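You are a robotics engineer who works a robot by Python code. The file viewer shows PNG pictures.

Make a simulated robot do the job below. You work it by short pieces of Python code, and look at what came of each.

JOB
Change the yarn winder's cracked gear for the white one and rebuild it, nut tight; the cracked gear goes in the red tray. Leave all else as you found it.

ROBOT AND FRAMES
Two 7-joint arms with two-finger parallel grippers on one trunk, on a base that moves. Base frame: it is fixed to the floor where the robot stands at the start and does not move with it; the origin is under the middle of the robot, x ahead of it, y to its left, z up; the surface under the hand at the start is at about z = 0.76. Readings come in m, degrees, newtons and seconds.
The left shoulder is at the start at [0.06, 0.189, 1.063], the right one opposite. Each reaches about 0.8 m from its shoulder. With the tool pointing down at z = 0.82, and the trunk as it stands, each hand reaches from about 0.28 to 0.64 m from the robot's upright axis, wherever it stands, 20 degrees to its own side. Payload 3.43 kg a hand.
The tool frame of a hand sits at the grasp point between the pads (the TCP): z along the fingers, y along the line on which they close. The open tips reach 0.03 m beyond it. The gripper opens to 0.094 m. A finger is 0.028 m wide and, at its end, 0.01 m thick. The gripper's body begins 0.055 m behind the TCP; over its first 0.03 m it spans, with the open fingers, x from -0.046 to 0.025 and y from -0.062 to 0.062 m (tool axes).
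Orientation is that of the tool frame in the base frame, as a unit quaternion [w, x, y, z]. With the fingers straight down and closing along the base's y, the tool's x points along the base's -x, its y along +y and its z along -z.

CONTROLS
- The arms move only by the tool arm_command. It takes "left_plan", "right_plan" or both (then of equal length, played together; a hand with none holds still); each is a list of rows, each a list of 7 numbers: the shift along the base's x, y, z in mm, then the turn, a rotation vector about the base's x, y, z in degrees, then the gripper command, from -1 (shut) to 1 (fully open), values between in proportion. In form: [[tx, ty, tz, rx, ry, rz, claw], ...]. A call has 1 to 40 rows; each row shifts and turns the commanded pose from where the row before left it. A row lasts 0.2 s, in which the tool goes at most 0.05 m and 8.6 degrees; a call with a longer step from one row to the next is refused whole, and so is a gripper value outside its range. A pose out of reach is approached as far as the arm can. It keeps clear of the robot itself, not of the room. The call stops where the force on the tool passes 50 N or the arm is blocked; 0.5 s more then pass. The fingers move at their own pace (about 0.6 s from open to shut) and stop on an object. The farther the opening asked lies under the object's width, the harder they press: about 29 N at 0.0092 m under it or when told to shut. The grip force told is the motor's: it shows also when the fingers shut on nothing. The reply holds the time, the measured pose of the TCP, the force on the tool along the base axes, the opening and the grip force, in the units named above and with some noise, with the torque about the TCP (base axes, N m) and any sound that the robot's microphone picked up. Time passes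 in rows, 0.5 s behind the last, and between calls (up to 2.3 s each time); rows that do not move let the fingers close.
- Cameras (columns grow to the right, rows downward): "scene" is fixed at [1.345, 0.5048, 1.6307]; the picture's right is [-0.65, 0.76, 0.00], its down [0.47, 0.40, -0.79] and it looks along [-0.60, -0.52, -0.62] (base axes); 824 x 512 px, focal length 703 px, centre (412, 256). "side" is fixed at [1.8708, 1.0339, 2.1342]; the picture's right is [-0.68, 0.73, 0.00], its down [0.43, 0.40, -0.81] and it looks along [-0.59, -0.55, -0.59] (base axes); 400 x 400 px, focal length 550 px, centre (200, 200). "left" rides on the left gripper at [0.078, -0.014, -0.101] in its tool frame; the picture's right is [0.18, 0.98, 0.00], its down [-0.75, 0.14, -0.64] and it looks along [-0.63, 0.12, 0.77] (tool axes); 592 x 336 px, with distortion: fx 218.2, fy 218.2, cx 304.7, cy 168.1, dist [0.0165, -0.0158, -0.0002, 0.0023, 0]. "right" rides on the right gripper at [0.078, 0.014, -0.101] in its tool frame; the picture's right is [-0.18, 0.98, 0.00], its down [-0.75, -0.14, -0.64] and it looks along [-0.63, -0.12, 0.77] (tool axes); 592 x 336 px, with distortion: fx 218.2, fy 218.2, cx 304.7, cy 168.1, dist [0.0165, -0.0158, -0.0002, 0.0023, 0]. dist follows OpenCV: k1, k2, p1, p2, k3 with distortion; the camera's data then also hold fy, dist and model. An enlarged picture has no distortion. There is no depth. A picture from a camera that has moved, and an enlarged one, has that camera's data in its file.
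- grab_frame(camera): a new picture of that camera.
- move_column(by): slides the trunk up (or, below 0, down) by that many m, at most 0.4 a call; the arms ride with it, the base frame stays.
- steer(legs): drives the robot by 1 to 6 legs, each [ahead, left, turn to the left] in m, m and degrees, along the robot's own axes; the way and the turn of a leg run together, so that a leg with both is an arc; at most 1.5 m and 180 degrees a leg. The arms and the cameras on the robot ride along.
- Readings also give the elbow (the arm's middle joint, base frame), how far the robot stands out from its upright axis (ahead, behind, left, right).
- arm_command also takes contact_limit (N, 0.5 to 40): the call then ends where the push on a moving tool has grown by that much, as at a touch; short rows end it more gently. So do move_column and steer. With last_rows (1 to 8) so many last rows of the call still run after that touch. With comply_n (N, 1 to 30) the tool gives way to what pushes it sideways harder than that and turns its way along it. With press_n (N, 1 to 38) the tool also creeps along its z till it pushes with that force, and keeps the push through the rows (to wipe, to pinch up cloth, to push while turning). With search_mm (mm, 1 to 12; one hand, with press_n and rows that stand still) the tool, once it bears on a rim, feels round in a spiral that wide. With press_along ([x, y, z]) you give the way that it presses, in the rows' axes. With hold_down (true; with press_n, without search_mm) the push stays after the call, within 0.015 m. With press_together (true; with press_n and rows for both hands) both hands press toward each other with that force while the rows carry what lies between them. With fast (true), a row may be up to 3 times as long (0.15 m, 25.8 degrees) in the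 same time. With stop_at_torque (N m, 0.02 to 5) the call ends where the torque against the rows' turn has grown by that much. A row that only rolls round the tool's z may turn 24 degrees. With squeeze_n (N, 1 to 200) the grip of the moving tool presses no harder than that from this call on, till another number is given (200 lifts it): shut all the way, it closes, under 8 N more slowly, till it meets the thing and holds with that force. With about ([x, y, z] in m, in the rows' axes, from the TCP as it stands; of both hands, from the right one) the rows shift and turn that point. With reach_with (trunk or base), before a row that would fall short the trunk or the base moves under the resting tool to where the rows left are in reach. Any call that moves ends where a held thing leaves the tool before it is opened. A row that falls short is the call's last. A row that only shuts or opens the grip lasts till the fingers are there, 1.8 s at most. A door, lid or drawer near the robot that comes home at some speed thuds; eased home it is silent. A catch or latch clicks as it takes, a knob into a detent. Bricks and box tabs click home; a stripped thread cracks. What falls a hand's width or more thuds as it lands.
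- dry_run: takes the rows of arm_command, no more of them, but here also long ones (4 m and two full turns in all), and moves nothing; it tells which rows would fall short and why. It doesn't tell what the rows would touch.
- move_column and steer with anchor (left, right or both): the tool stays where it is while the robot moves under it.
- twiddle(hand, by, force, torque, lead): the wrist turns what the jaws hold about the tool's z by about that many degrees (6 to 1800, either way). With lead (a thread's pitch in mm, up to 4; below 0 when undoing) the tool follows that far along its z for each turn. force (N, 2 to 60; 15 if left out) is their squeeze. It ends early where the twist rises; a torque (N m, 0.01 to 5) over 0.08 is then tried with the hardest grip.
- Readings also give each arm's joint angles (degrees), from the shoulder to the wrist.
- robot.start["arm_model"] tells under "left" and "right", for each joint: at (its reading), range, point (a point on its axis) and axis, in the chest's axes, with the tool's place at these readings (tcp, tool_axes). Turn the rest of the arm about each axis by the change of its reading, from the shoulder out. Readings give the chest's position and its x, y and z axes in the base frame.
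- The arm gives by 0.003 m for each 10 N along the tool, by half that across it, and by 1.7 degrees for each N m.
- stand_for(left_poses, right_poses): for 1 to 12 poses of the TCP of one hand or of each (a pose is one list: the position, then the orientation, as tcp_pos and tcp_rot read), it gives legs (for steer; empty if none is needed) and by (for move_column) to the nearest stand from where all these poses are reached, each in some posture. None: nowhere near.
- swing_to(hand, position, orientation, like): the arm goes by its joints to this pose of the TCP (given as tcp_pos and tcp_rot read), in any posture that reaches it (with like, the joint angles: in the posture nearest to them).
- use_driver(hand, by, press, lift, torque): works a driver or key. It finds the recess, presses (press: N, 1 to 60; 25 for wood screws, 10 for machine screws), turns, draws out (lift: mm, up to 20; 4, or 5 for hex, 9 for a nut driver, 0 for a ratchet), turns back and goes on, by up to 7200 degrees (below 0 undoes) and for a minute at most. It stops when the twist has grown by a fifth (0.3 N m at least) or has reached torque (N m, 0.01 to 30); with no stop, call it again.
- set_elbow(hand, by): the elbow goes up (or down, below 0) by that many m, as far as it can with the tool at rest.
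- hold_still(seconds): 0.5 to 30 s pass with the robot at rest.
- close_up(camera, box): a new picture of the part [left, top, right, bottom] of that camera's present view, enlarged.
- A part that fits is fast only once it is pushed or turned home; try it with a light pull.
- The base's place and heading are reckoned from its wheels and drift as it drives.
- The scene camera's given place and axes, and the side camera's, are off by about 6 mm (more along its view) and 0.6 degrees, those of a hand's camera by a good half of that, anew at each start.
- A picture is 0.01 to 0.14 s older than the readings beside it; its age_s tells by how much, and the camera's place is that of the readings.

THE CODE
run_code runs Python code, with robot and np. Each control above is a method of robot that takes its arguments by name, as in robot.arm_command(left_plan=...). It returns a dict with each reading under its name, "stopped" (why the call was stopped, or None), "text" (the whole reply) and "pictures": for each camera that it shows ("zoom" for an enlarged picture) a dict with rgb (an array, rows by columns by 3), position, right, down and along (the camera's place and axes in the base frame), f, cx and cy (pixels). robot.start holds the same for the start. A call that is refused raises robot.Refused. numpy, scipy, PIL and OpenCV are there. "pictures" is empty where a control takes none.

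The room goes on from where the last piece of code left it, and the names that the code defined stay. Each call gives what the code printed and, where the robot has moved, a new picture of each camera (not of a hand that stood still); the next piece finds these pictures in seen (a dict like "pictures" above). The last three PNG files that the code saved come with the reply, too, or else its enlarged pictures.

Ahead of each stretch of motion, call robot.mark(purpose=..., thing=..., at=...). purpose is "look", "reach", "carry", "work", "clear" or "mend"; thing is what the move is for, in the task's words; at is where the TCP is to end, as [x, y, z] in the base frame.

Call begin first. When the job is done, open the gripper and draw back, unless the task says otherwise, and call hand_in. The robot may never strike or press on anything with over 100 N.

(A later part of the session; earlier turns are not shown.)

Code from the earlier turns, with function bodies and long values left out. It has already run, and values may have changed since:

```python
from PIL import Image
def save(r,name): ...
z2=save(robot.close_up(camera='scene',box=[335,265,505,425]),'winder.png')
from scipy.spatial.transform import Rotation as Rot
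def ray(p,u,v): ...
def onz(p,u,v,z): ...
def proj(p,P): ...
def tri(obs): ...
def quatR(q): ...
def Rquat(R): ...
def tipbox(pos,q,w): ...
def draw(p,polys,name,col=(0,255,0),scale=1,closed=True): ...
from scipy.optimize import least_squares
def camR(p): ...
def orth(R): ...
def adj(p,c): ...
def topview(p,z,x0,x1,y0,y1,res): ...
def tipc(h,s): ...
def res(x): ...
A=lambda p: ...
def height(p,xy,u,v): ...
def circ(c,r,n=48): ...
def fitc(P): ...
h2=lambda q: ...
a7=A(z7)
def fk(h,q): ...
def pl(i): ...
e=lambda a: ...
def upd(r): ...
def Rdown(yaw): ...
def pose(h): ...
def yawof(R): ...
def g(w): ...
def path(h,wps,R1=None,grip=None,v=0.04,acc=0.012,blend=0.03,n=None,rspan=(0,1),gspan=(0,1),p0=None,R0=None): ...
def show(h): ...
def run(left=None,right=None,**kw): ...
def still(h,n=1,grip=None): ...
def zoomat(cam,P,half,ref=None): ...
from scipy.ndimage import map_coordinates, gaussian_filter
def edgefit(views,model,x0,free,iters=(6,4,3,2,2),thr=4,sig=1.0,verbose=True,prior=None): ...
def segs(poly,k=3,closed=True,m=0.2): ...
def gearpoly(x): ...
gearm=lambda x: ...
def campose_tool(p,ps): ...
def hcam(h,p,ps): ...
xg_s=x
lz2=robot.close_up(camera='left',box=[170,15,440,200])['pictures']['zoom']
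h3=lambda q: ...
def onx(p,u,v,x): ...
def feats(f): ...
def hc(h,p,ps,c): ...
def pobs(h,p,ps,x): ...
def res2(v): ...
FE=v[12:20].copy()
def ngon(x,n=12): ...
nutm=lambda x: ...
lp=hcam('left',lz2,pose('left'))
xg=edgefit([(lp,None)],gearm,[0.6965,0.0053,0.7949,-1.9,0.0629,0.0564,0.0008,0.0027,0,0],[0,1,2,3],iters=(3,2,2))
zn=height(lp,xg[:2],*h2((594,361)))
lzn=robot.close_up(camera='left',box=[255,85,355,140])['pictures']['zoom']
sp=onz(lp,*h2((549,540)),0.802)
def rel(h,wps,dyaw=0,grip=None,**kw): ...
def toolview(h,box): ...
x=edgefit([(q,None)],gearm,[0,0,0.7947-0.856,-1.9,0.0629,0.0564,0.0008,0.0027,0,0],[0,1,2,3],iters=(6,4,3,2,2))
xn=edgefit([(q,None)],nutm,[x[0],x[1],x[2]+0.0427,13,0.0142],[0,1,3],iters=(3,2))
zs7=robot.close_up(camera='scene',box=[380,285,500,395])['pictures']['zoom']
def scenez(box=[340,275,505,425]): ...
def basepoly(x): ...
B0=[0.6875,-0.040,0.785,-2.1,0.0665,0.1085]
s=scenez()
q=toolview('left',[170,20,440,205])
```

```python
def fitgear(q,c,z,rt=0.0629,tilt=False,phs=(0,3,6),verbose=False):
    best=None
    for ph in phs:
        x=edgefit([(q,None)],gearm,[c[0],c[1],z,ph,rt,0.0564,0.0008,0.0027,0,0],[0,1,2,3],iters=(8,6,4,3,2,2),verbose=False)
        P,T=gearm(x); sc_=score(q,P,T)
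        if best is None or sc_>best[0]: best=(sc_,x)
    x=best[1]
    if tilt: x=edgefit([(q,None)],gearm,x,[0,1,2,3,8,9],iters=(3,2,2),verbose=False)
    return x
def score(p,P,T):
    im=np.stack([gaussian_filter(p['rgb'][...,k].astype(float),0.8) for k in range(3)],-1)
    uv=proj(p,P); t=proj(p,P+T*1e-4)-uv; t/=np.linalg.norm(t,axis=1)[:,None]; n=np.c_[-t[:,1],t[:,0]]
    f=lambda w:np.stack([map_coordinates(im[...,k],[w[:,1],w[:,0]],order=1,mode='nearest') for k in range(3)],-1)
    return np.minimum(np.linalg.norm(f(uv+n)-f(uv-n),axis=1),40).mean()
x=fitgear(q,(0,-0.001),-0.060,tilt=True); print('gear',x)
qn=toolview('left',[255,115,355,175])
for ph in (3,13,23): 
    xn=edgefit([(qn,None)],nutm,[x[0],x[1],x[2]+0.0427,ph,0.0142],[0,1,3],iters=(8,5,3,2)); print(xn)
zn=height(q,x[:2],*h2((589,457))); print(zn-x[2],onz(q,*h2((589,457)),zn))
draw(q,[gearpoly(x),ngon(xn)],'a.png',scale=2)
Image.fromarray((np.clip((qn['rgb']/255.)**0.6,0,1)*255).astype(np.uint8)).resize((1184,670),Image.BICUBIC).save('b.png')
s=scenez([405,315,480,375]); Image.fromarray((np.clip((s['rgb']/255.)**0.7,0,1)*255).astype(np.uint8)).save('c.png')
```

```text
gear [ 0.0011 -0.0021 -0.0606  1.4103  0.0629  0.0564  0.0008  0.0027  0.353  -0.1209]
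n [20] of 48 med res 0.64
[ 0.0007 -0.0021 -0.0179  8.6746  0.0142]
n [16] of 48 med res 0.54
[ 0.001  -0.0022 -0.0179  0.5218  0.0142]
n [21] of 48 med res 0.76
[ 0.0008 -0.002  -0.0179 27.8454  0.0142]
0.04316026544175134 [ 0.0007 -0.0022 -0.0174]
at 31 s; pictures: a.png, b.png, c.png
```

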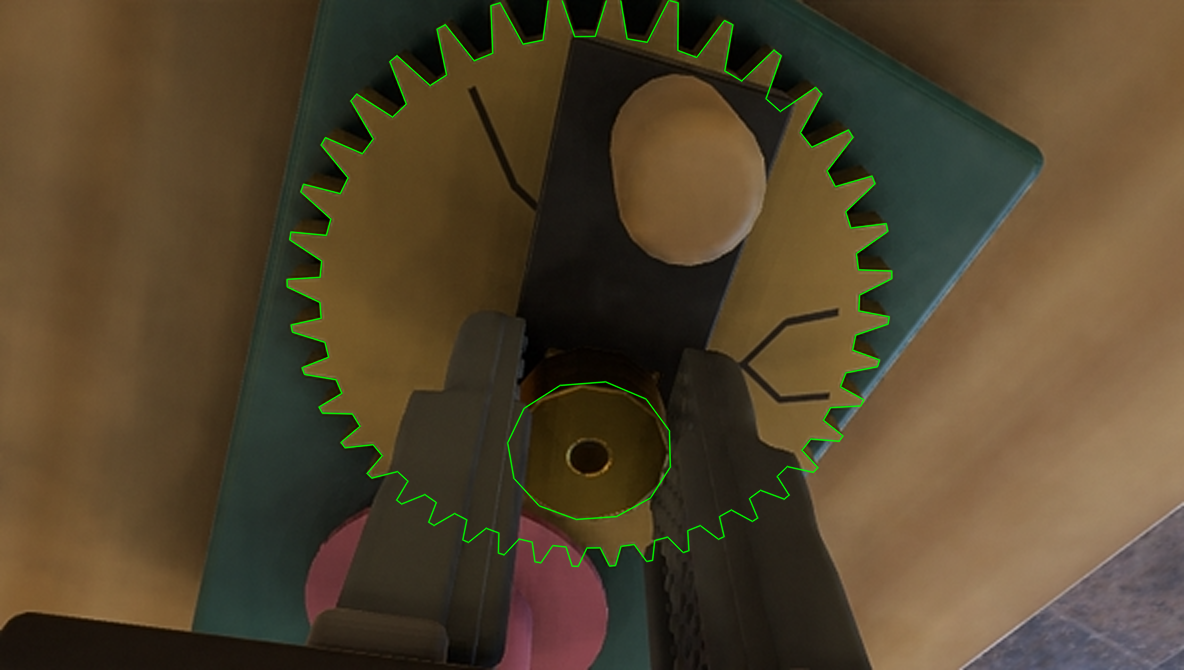

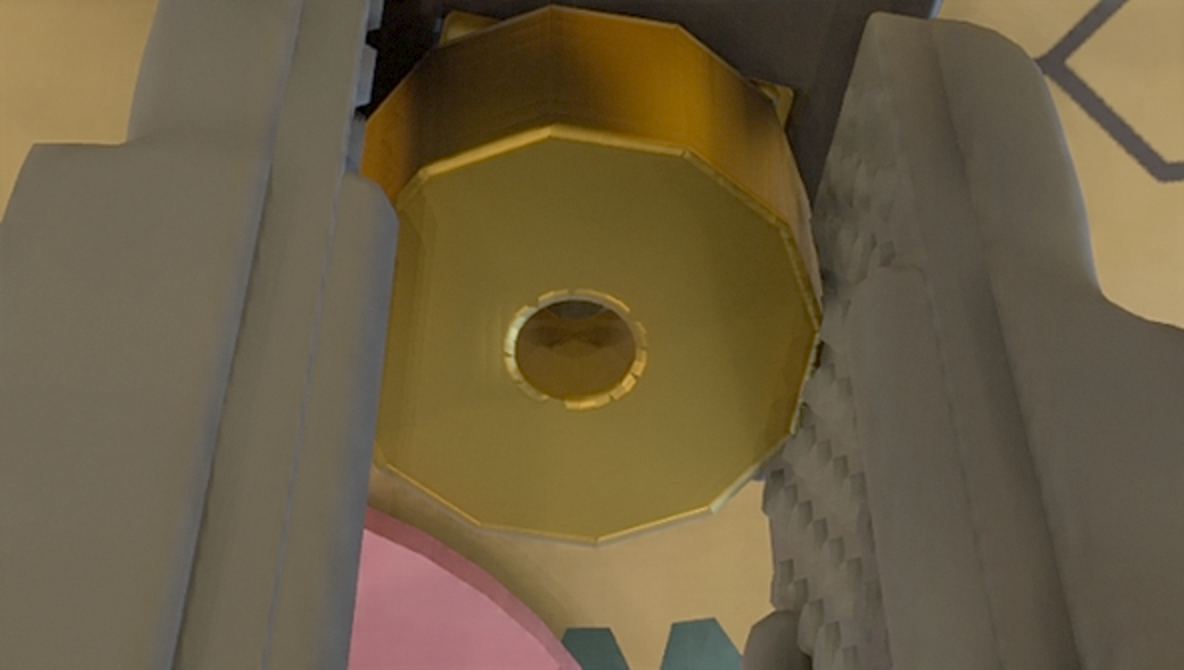

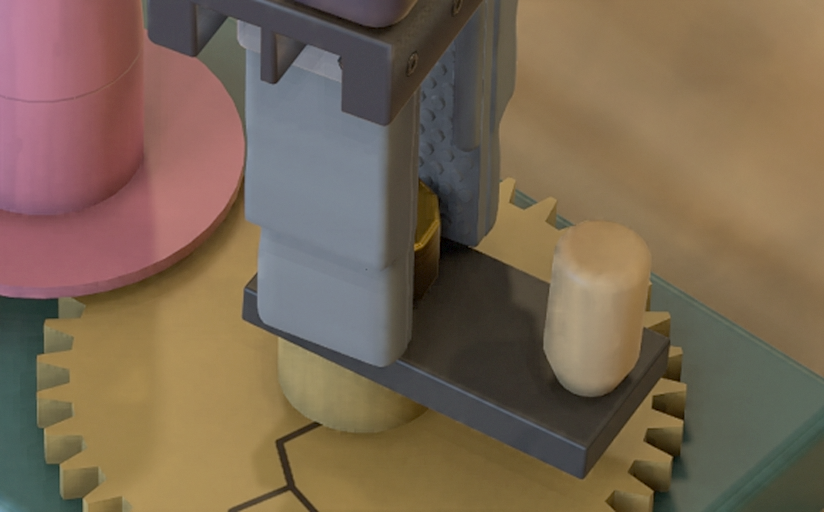

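```python
V=np.array([onz(qn,*h2(u),-0.0176) for u in [(552,124),(690,146),(787,221),(822,330),(795,432),(713,514),(597,544),(478,529),(378,468),(413,176)]])
c,r_,e_=fitc(V); print(c,r_,np.round((np.degrees(np.arctan2(V[:,1]-c[1],V[:,0]-c[0]))-15)%30,1))
basem=lambda x:segs(basepoly(x),14,m=0.06)
def fitbase(s,x0=None,free=(0,1,3)):
    return edgefit([(s,None)],basem,B0 if x0 is None else x0,list(free),iters=(5,3,2,2),thr=3)
s=scenez()
b0=fitbase(A(z2),free=(0,1,3,4,5)); print(b0); b1=fitbase(s,b0); print(b1)
print(fitgear(s,(0.6876,-0.001),0.793))
r=upd(robot.hold_still(seconds=0.5)); show('left')
```

```text
[ 0.0008 -0.0023] 0.013924866620022371 [12.8 12.4 13.5 13.  13.6 13.1 13.5 13.8 13.8 16.1]
n [51] of 56 med res 0.21
[ 0.688  -0.0403  0.785  -2.1927  0.0683  0.1089]
n [47] of 56 med res 0.24
[ 0.6881 -0.0411  0.785  -1.6915  0.0683  0.1089]
[ 0.6883 -0.0016  0.7938  1.5718  0.0629  0.0564  0.0008  0.0027  0.      0.    ]
left t 31.4 pos [0.6952 0.0062 0.8553] yaw -77.1 tilt [0.03 0.41] F [-4.5, 7.8, 1.3] M [0.19, 0.08, -0.04] w 0.0262 gf 28.8 q [-23.8, 51.4, 22.9, 80.1, 0.6, 25.9, 42.9] stopped: None
at 31 s; pictures: scene, side, 074_zoom.png
```

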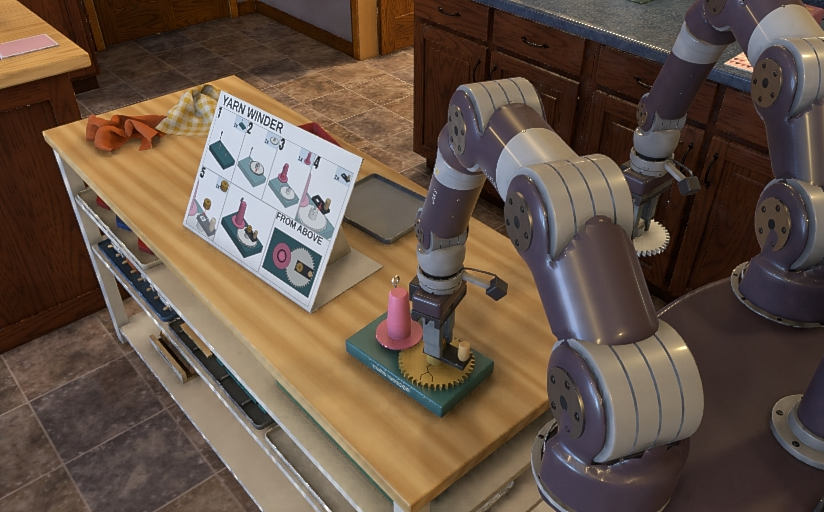

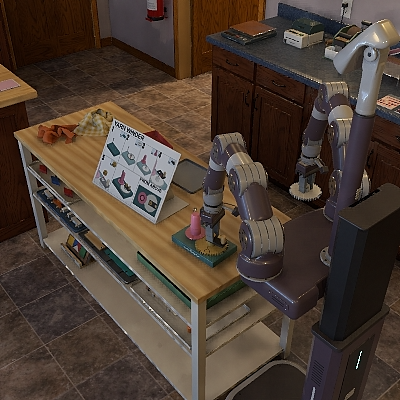

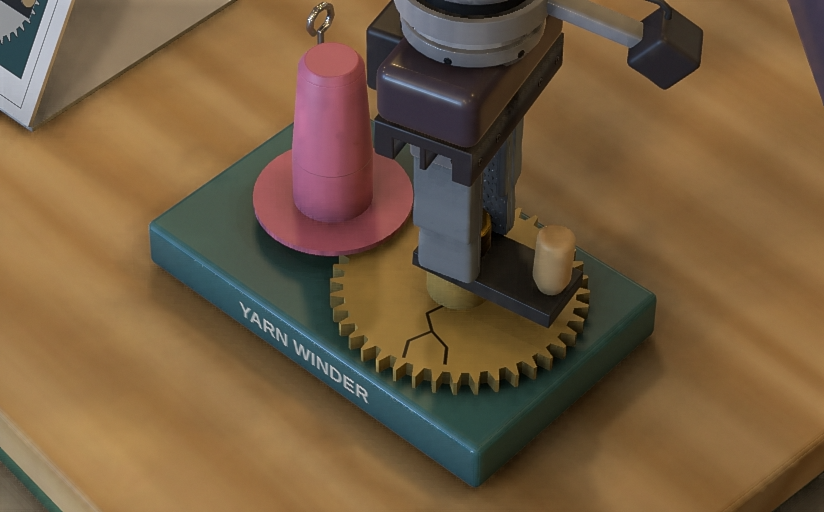

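```python
def gam(p,name,sc=2,gm=0.65):
    im=(np.clip((p['rgb']/255.)**gm,0,1)*255).astype(np.uint8); Image.fromarray(im).resize((im.shape[1]*sc,im.shape[0]*sc),Image.BICUBIC).save(name)
q=toolview('left',[170,20,440,205]); x=fitgear(q,(0,-0.001),-0.060,tilt=True); print('gear',x)
qn=toolview('left',[245,105,365,175]); gam(qn,'a.png')
s=scenez([405,315,480,375]); gam(s,'b.png')
s=scenez(); print(fitbase(s,b0)); print(fitgear(s,(0.6876,-0.001),0.793))
gam(robot.close_up(camera='side',box=[192,220,232,260])['pictures']['zoom'],'c.png')
```

```text
gear [ 0.0009 -0.0025 -0.0606  1.8677  0.0629  0.0564  0.0008  0.0027  0.0578 -0.0651]
n [46] of 56 med res 0.23
[ 0.688  -0.0411  0.785  -1.6912  0.0683  0.1089]
[ 0.6883 -0.0015  0.7939  1.5572  0.0629  0.0564  0.0008  0.0027  0.      0.    ]
at 31 s; pictures: a.png, b.png, c.png
```

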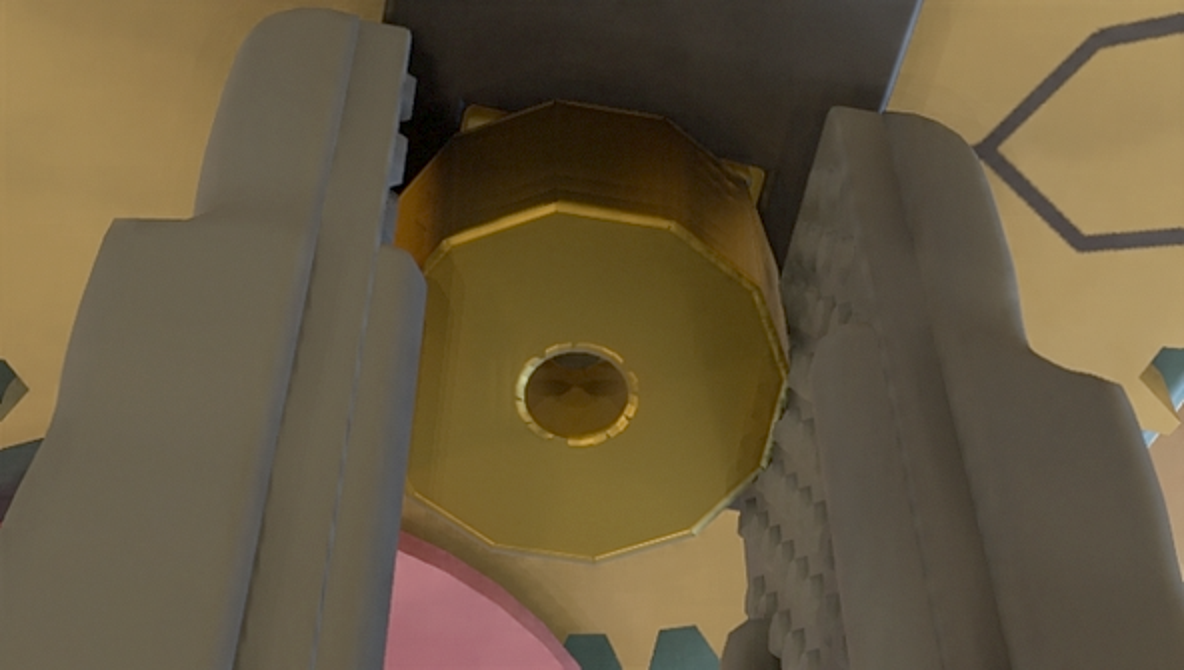

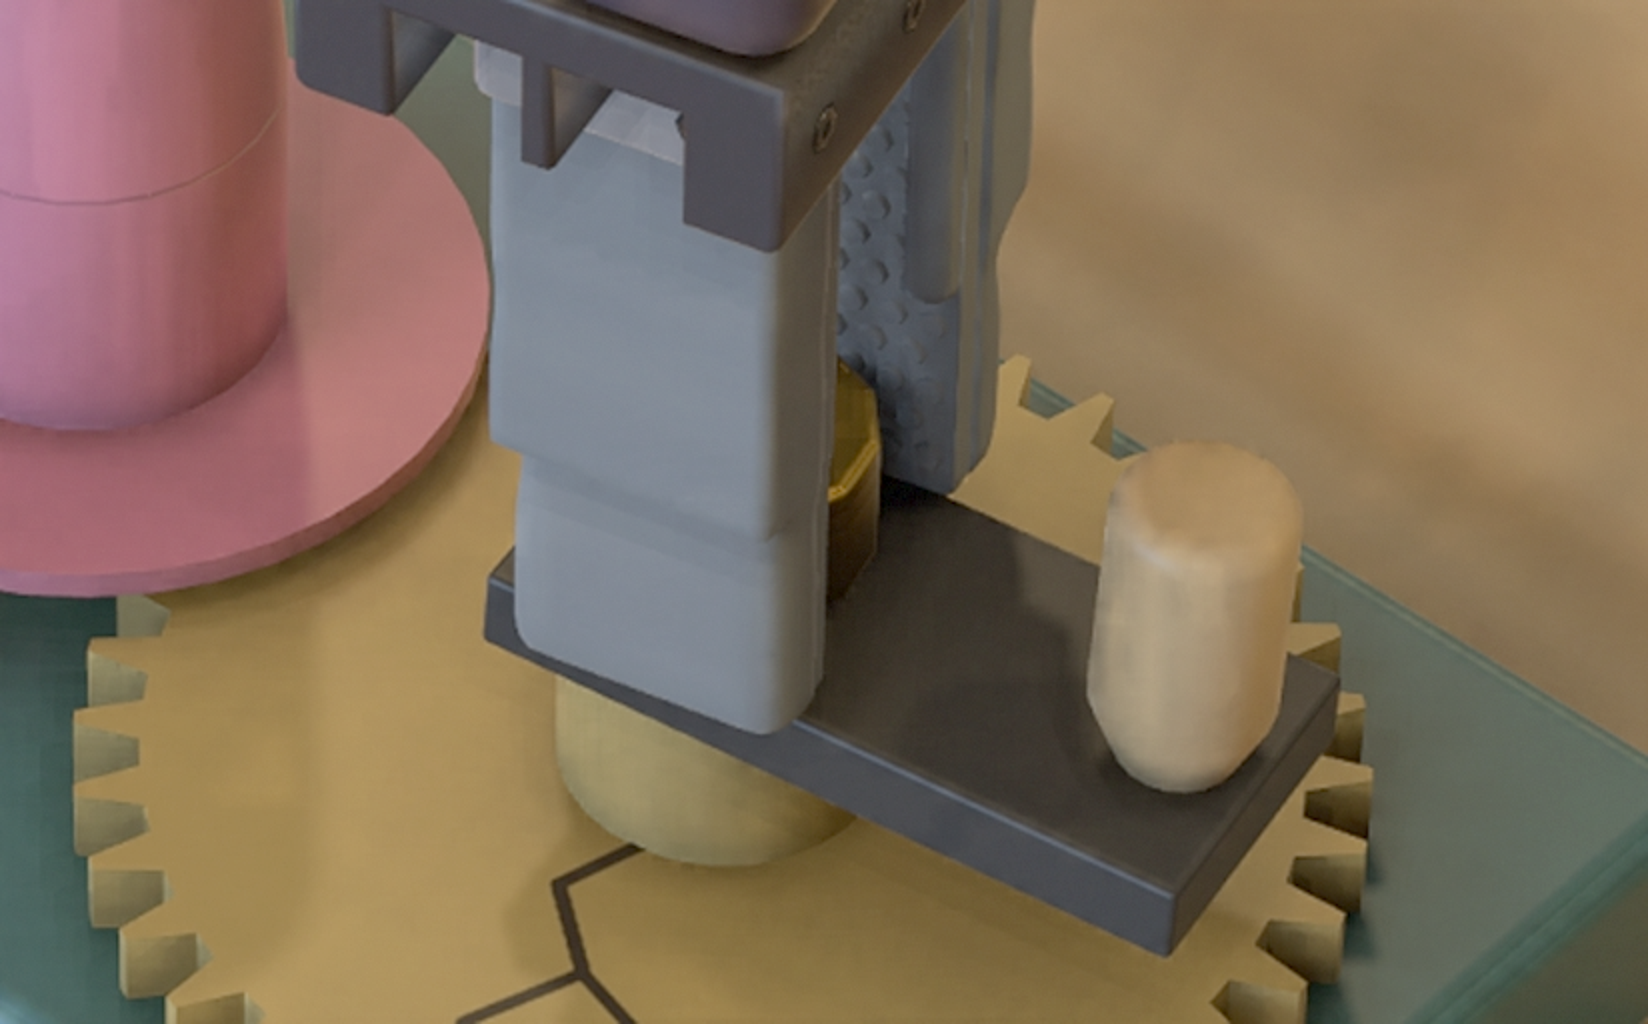

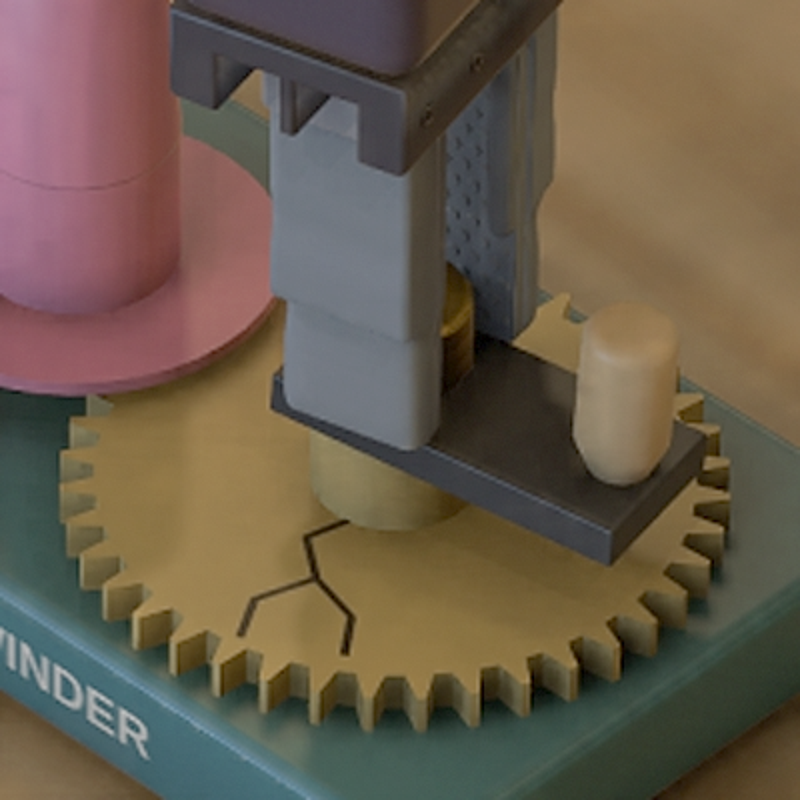

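```python
s=scenez([405,315,480,375]); Rl=pose('left')[1]; Rw=Rot.from_euler('z',-0.3,degrees=True).as_matrix()@Rl
gs=fitgear(scenez(),(0.6876,-0.001),0.793); print(gs)
F=feats(FE)
def rr_(T): return np.r_[(proj(s,np.array(F['s'][::-1][:2])@Rw.T+T)-[h2((826,128)),h2((913,12))]).ravel(),(T[:2]-(gs[:2]-x[:2]))/0.0003]
T=least_squares(rr_,[0.687,0.001,0.855],x_scale=0.001); print(T.x,T.fun,'tcp over gear',T.x[2]-gs[2])
def crankpoly(x):
    cx,cy,cz,ph,w,a,b=x; return Rot.from_euler('z',ph,degrees=True).apply([[w,b,0],[-w,b,0],[-w,-a,0],[w,-a,0]])+[cx,cy,cz]
crankm=lambda x:segs(crankpoly(x),10,m=0.08)
c0=edgefit([(a7,None)],crankm,[0.6876,-0.0009,0.8206,-4,0.0165,0.017,0.059],[2,3,4,5,6],iters=(4,3,2)); print(c0)
pc=[onz(s,*h2(u),gs[2]+0.0276) for u in [(489,575),(1171,900),(1340,680)]]; print(np.array(pc)-gs[:3])
for dz in (0.026,0.0276,0.03):
    pc=np.array([onz(s,*h2(u),gs[2]+dz) for u in [(1171,900),(1340,680)]])-gs[:3]
    ph_=np.array([onz(q,*h2(u),x[2]+dz) for u in [(795,99),(573,37)]])-x[:3]; print(dz,pc.ravel(),ph_.ravel())
draw(s,tipbox(T.x,Rquat(Rw),0.0262)+[[np.array(f)@Rw.T+T.x] for f in F['s']],'b.png',scale=2)
```

```text
[ 0.6884 -0.0015  0.7939  1.5731  0.0629  0.0564  0.0008  0.0027  0.      0.    ]
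[0.6875 0.0009 0.8539] [-0.5618  1.0291  0.5758 -1.0291 -0.0178 -0.0317] tcp over gear 0.060011174832615866
n [24] of 40 med res 0.22
[ 0.6876 -0.0009  0.8208 -4.5405  0.0167  0.0169  0.0594]
[[ 0.0187 -0.0138  0.0276]
 [ 0.0095  0.0608  0.0276]
 [-0.0235  0.0555  0.0276]]
0.026 [ 0.0082  0.0599  0.026  -0.0248  0.0546  0.026 ] [ 0.0071  0.0596  0.026  -0.0259  0.0536  0.026 ]
0.0276 [ 0.0095  0.0608  0.0276 -0.0235  0.0555  0.0276] [ 0.0066  0.0597  0.0276 -0.0259  0.0538  0.0276]
0.03 [ 0.0114  0.0621  0.03   -0.0215  0.0568  0.03  ] [ 0.0059  0.0599  0.03   -0.026   0.054   0.03  ]
at 31 s; pictures: b.png
```

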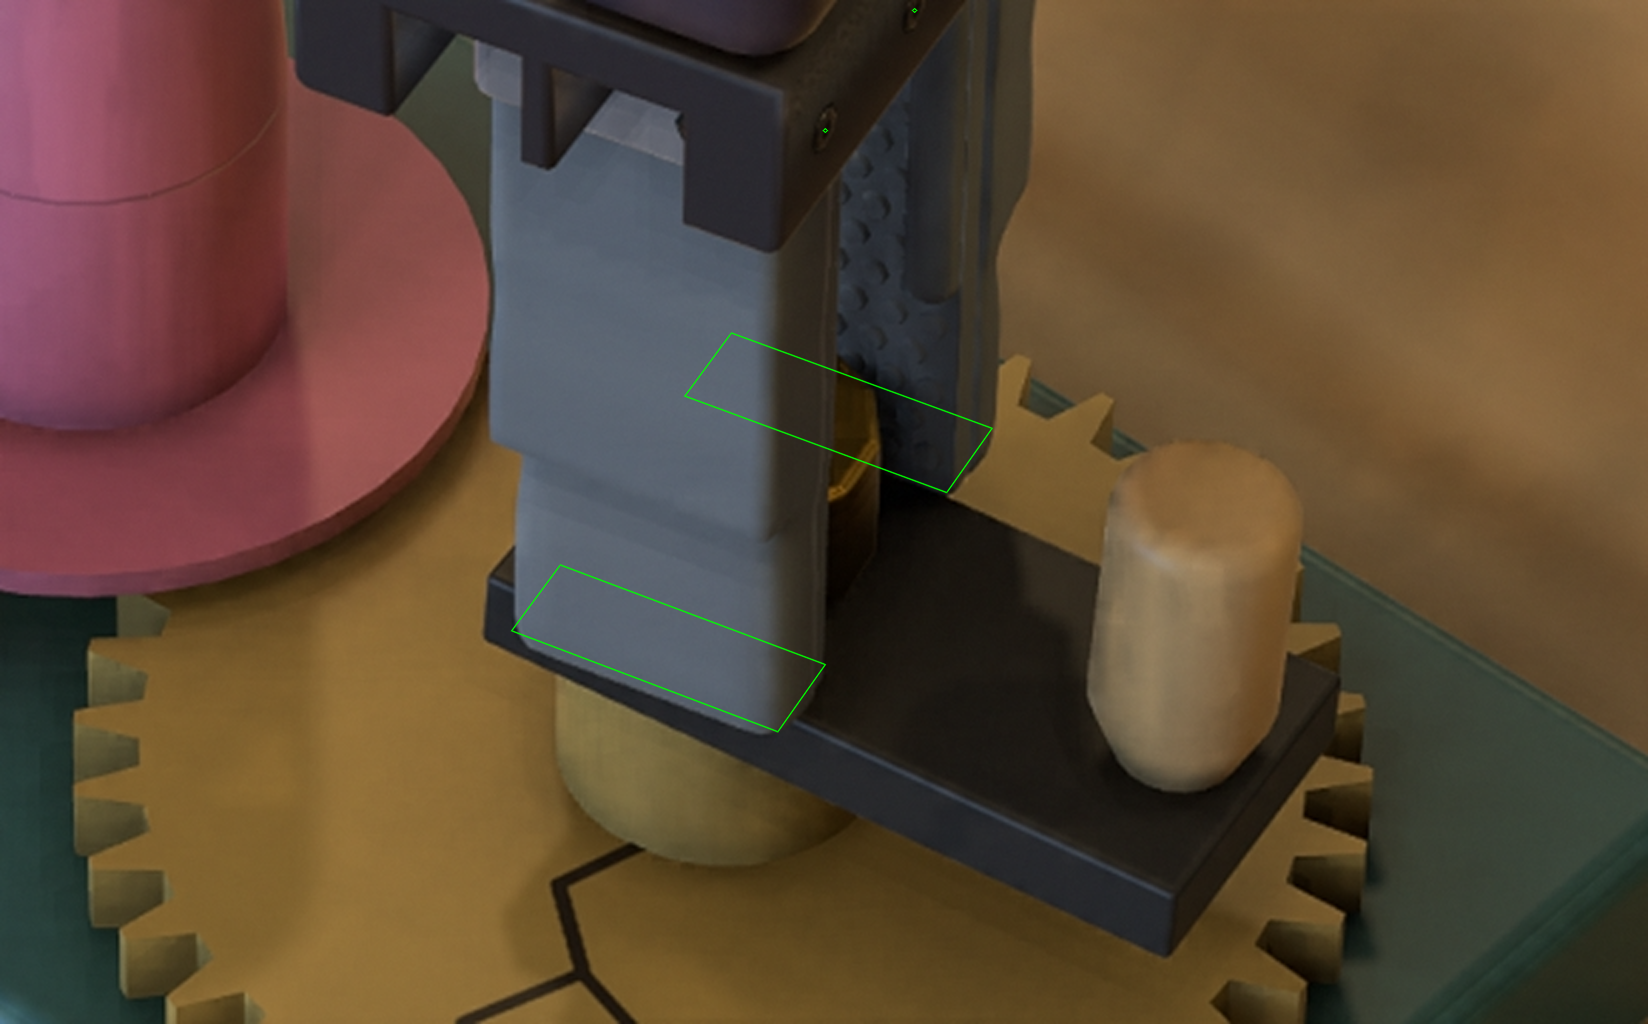

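```python
robot.mark(purpose='work',thing='nut',at=[0.696,0.004,0.858])
r=run(left=[[0,-0.6,0,0,0,0,g(0.035)],[0.2,-0.6,2.5,0,0,0,g(0.035)]])
q=toolview('left',[170,20,440,205]); x=fitgear(q,(0,0),-0.063); print('gear',x)
if np.linalg.norm(x[:2])<0.0012:
    r=upd(robot.twiddle(hand='left',by=-360,force=20,torque=0.5,lead=-1.5)); show('left'); print([l for l in r['text'].split('\n') if not l.startswith(('left_','right_','chest'))])
    q=toolview('left',[170,20,440,205]); x=fitgear(q,(0,0),-0.0645); print('gear',x)
gam(q,'a.png'); s=scenez(); print(fitbase(s,b0)); gam(s,'b.png',1)
```

```text
left t 33.1 pos [0.6966 0.0024 0.8578] yaw -77.2 tilt [-0.27  0.21] F [0.1, -0.5, -0.4] M [0.03, -0.05, -0.02] w 0.0354 gf 0.0 q [-23.5, 50.9, 22.9, 80.3, 0.6, 25.8, 42.7] stopped: None
  >> left joints allow a turn about the tool's z of: [210.0, -130.0]
gear [-0.0006  0.0011 -0.0632  1.7183  0.0629  0.0564  0.0008  0.0027  0.      0.    ]
n [46] of 56 med res 0.21
[ 0.688  -0.0412  0.785  -1.7317  0.0683  0.1089]
at 33 s; pictures: scene, left, side, a.png, b.png
```

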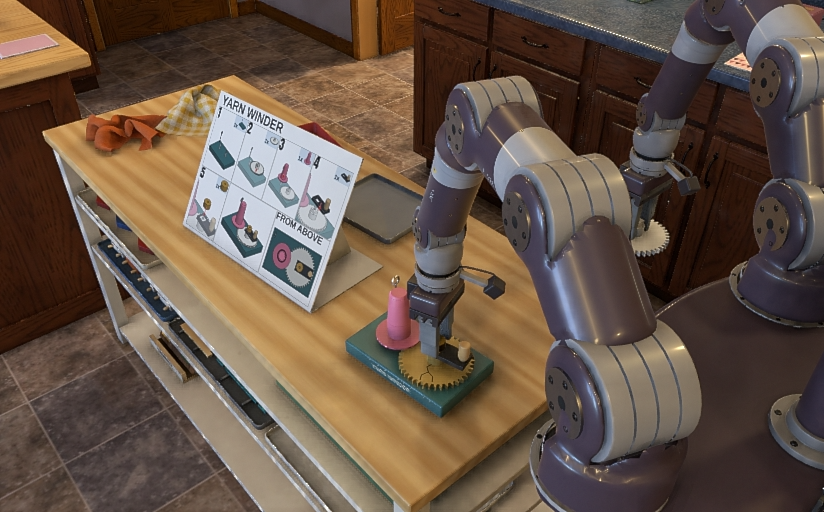

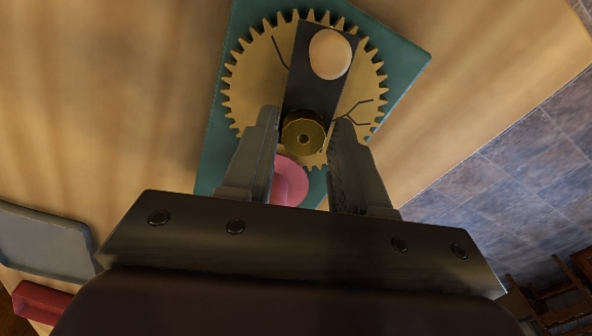

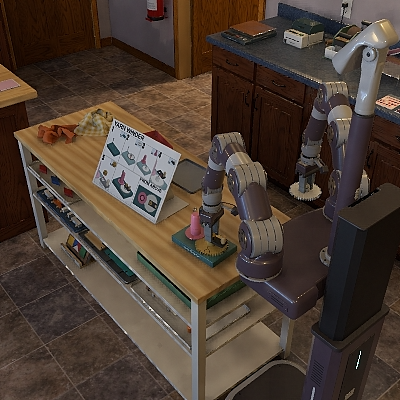

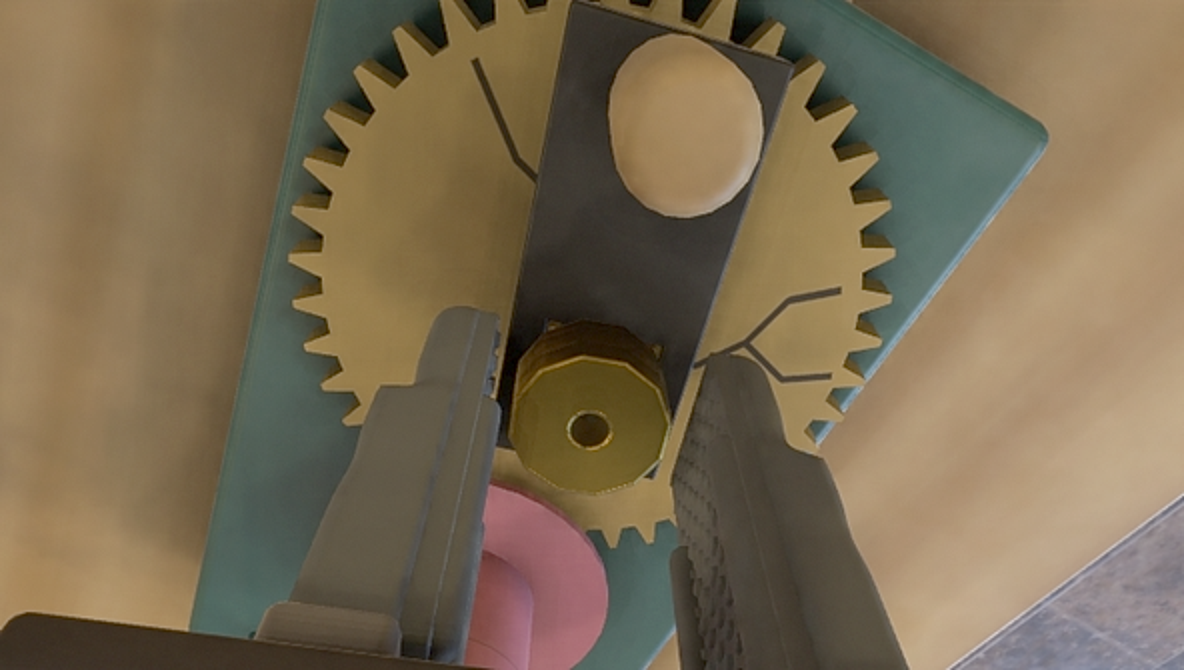

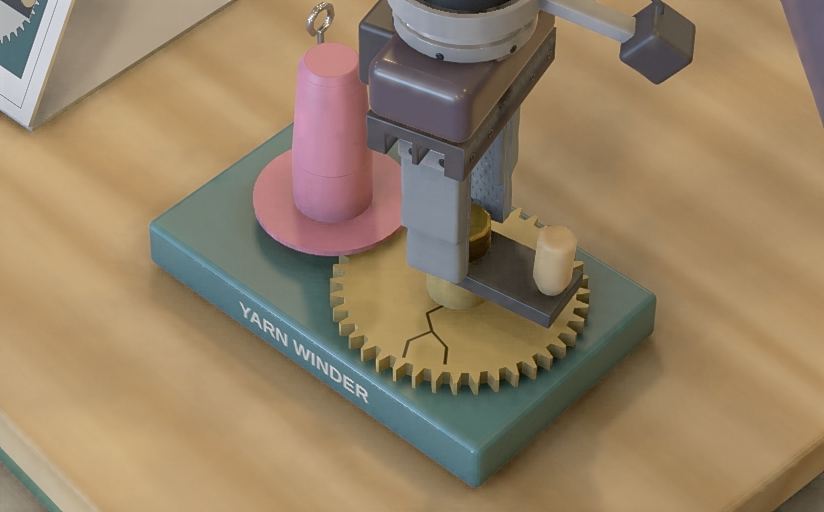

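```python
def txt(r): print([l for l in r['text'].split('\n') if not l.startswith(('left_','right_','chest','trunk','stands','robot x'))])
r=run(left=[[-0.5,1.0,0,0,0,0,g(0.031)]])
q=toolview('left',[170,20,440,205]); x=fitgear(q,(0,0),-0.063); print('gear',x)
r=upd(robot.twiddle(hand='left',by=-360,force=20,torque=0.5,lead=-1.5)); show('left'); txt(r)
q=toolview('left',[170,20,440,205]); x=fitgear(q,(0,0),-0.0645); print('gear',x)
gam(q,'a.png'); s=scenez(); print(fitbase(s,b0)); gam(s,'b.png',1)
```

```text
left t 33.8 pos [0.6966 0.0042 0.8588] yaw -77.2 tilt [-0.11  0.23] F [-0.1, -0.1, -1.1] M [0.0, -0.02, 0.01] w 0.0311 gf 0.0 q [-23.7, 50.8, 23.0, 80.5, 0.5, 25.8, 42.9] stopped: None
  >> left joints allow a turn about the tool's z of: [210.0, -120.0]
gear [-0.0001 -0.0005 -0.0632  1.7338  0.0629  0.0564  0.0008  0.0027  0.      0.    ]
left t 63.2 pos [0.6952 0.0025 0.8597] yaw -76.7 tilt [0.14 0.18] F [0.4, 0.4, -0.1] M [-0.02, 0.01, -0.02] w 0.0412 gf 0.0 q [-23.8, 48.9, 26.8, 77.3, -0.1, 27.0, 44.0] stopped: None
['t: 63.2', 'fingers rolled: -360.0', 'strokes: 4']
gear [ 0.0006  0.0006 -0.0644  1.7963  0.0629  0.0564  0.0008  0.0027  0.      0.    ]
n [48] of 56 med res 0.24
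[ 0.6881 -0.0411  0.785  -1.7899  0.0683  0.1089]
at 63 s; pictures: scene, left, side, a.png, b.png
```

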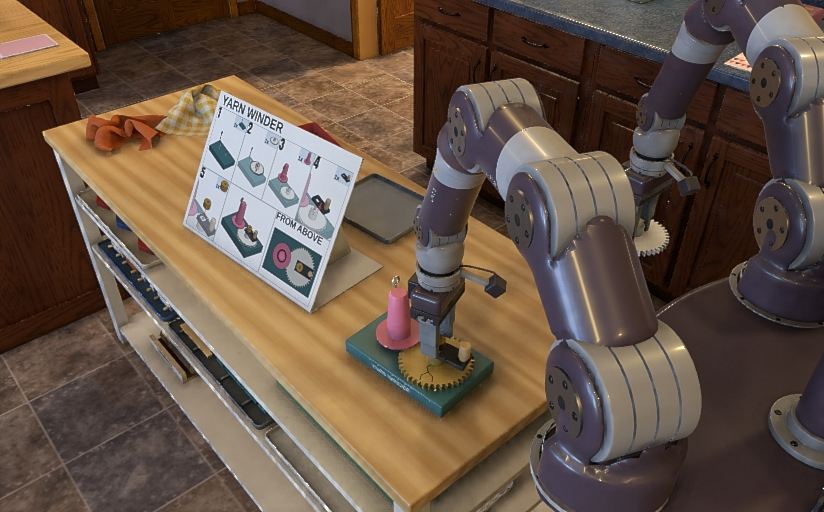

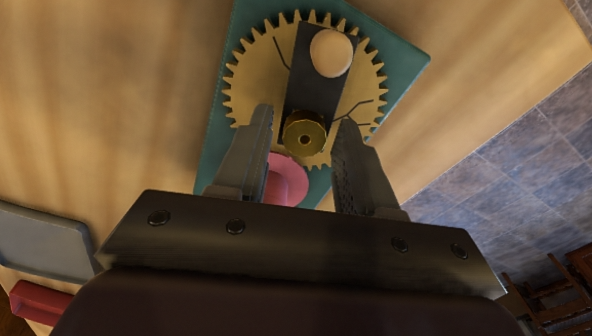

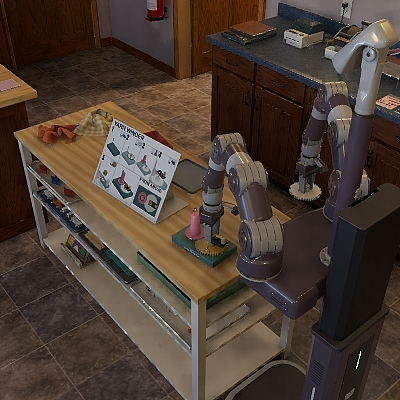

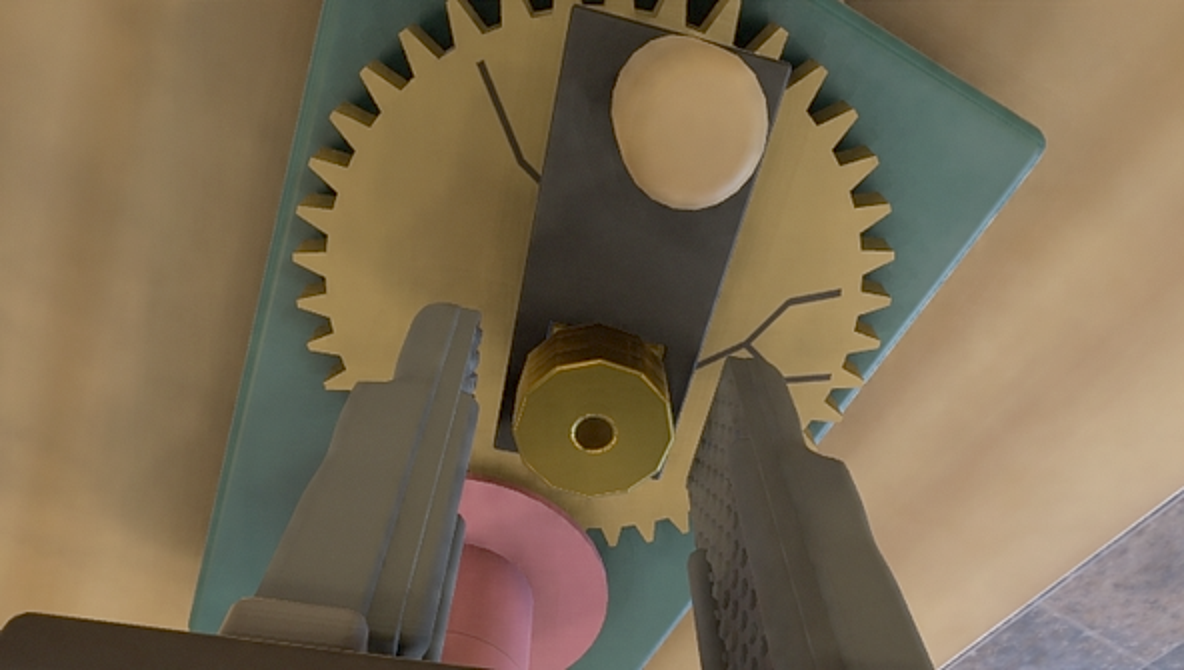

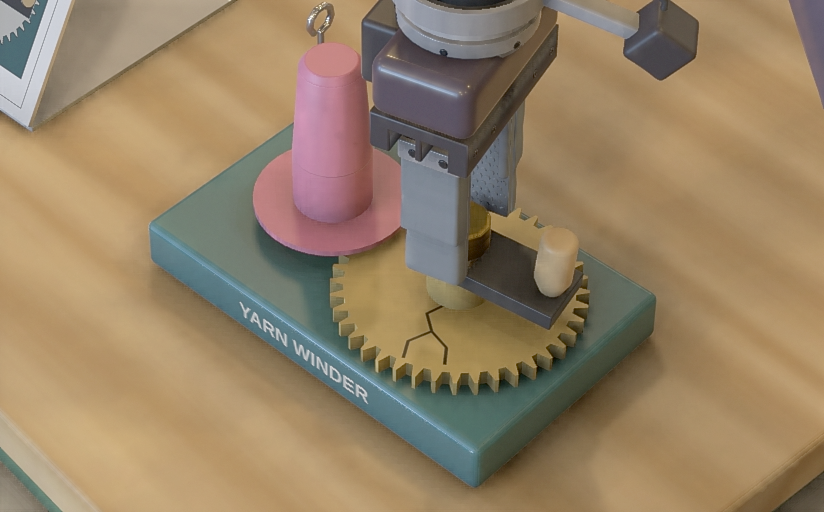

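```python
zn=height(q,x[:2],*h2((594,433))); print('nut over gear',zn-x[2],onz(q,*h2((594,433)),zn))
s=scenez([405,315,480,375]); gam(s,'b.png')
qn=toolview('left',[255,10,385,170]); gam(qn,'a.png')
```

```text
nut over gear 0.04385665403918437 [ 0.0004  0.0006 -0.0206]
at 63 s; pictures: b.png, a.png
```

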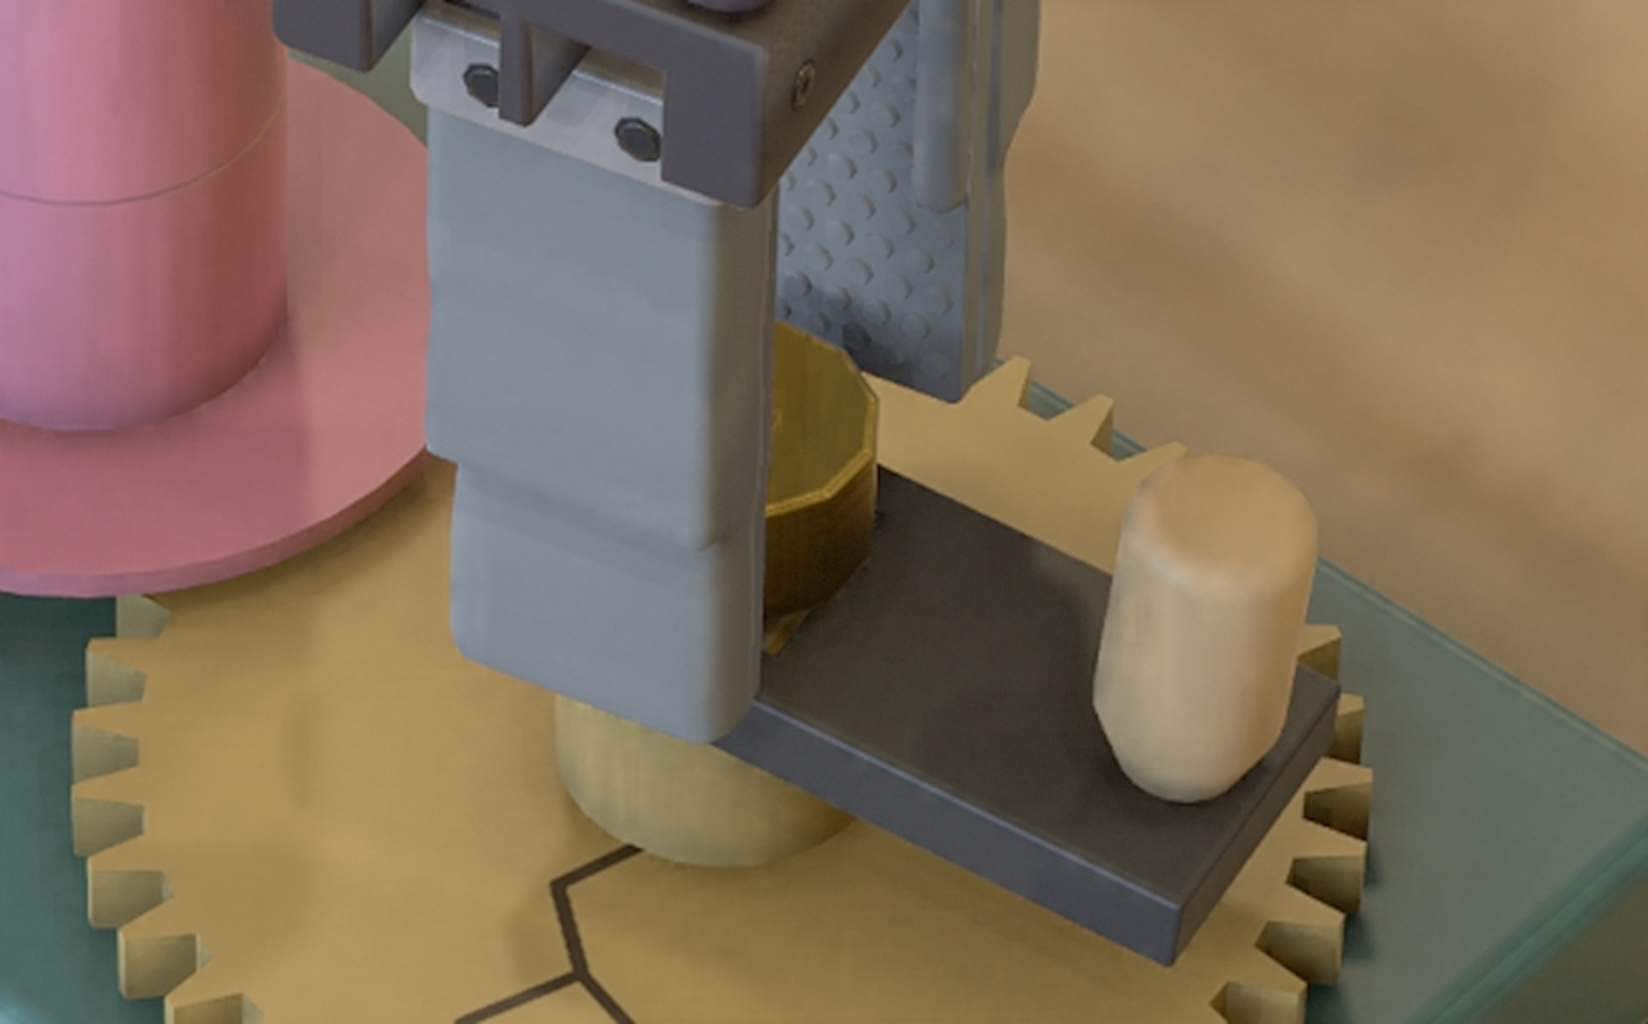

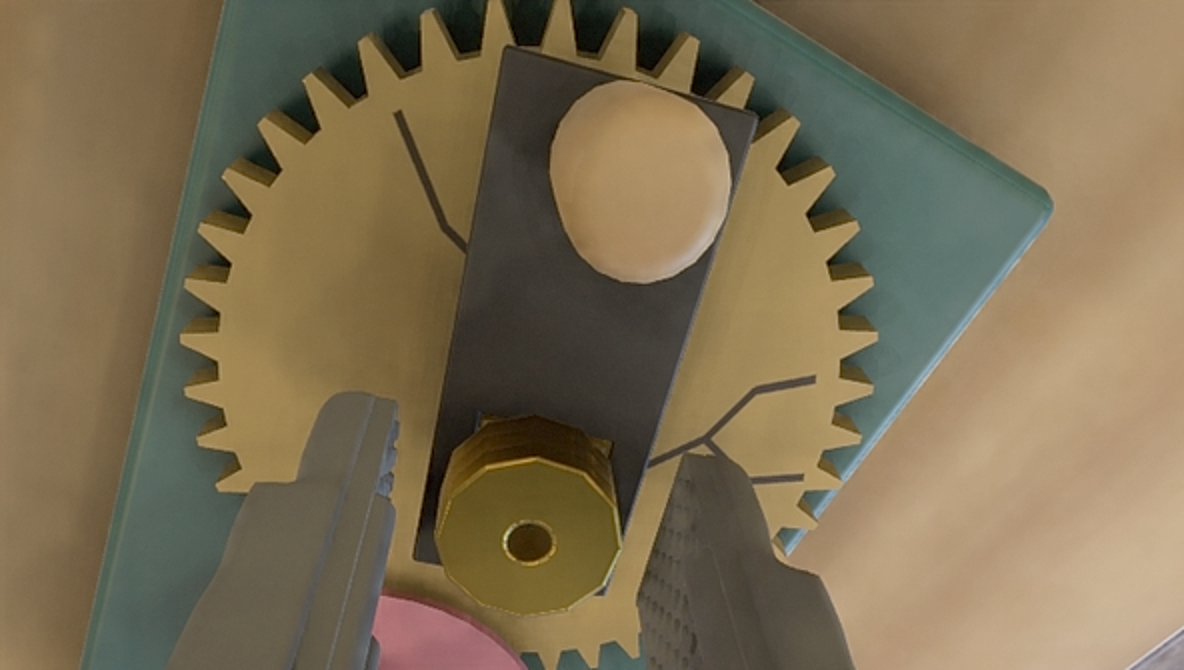

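```python
gs=fitgear(scenez(),(0.6876,-0.001),0.793); gs0=fitgear(a7,(0.6876,-0.001),0.793); print(gs,gs0)
V=[(777,321),(838,349),(875,392),(874,447),(829,492),(768,507)]
def fz(p,V,c,z0):
    f=lambda z:[np.linalg.norm(onz(p,*h2(u),z[0])[:2]-c)-z[1] for u in V]
    so=least_squares(f,[z0,0.0138],x_scale=0.001); return so.x,np.round(so.fun*1000,2)
print(fz(s,[(777,321),(838,349),(877,392),(877,452),(832,500),(768,518)],gs[:2],0.837),gs[2])
print(fz(a7,[(808,233),(857,247),(888,276),(897,313),(877,350),(833,373),(775,376),(725,360),(697,330),(693,290),(712,258),(756,237)],gs0[:2],0.837),gs0[2])
qn=toolview('left',[255,110,355,170])
xn=edgefit([(qn,None)],nutm,[x[0],x[1],x[2]+0.0438,13,0.0142],[0,1,2,3],iters=(5,3,2)); print(xn,xn[2]-x[2])
xn=edgefit([(qn,None)],nutm,[x[0],x[1],x[2]+0.0438,13,0.0142],[2,3],iters=(5,3,2)); print(xn,xn[2]-x[2])
gam(qn,'a.png',gm=0.5)
```

```text
[ 0.6883 -0.0016  0.7937  1.4741  0.0629  0.0564  0.0008  0.0027  0.      0.    ] [ 0.6874 -0.0011  0.7927  6.7808  0.0629  0.0564  0.0008  0.0027  0.      0.    ]
(array([0.8373, 0.0142]), array([-0.18, -0.12,  0.25,  0.25,  0.18, -0.39])) 0.7937150023846343
(array([0.8351, 0.014 ]), array([ 0.02,  0.16, -0.13, -0.25, -0.23, -0.14, -0.01,  0.39,  0.19, -0.07,  0.13, -0.08])) 0.7927227666758817
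n [43] of 48 med res 0.34
[ 0.0008 -0.0002 -0.0216  5.2433  0.0142] 0.04280413046433755
n [36] of 48 med res 0.72
[ 0.0006  0.0006 -0.0205  7.4869  0.0142] 0.043936003795912164
at 63 s; pictures: a.png
```

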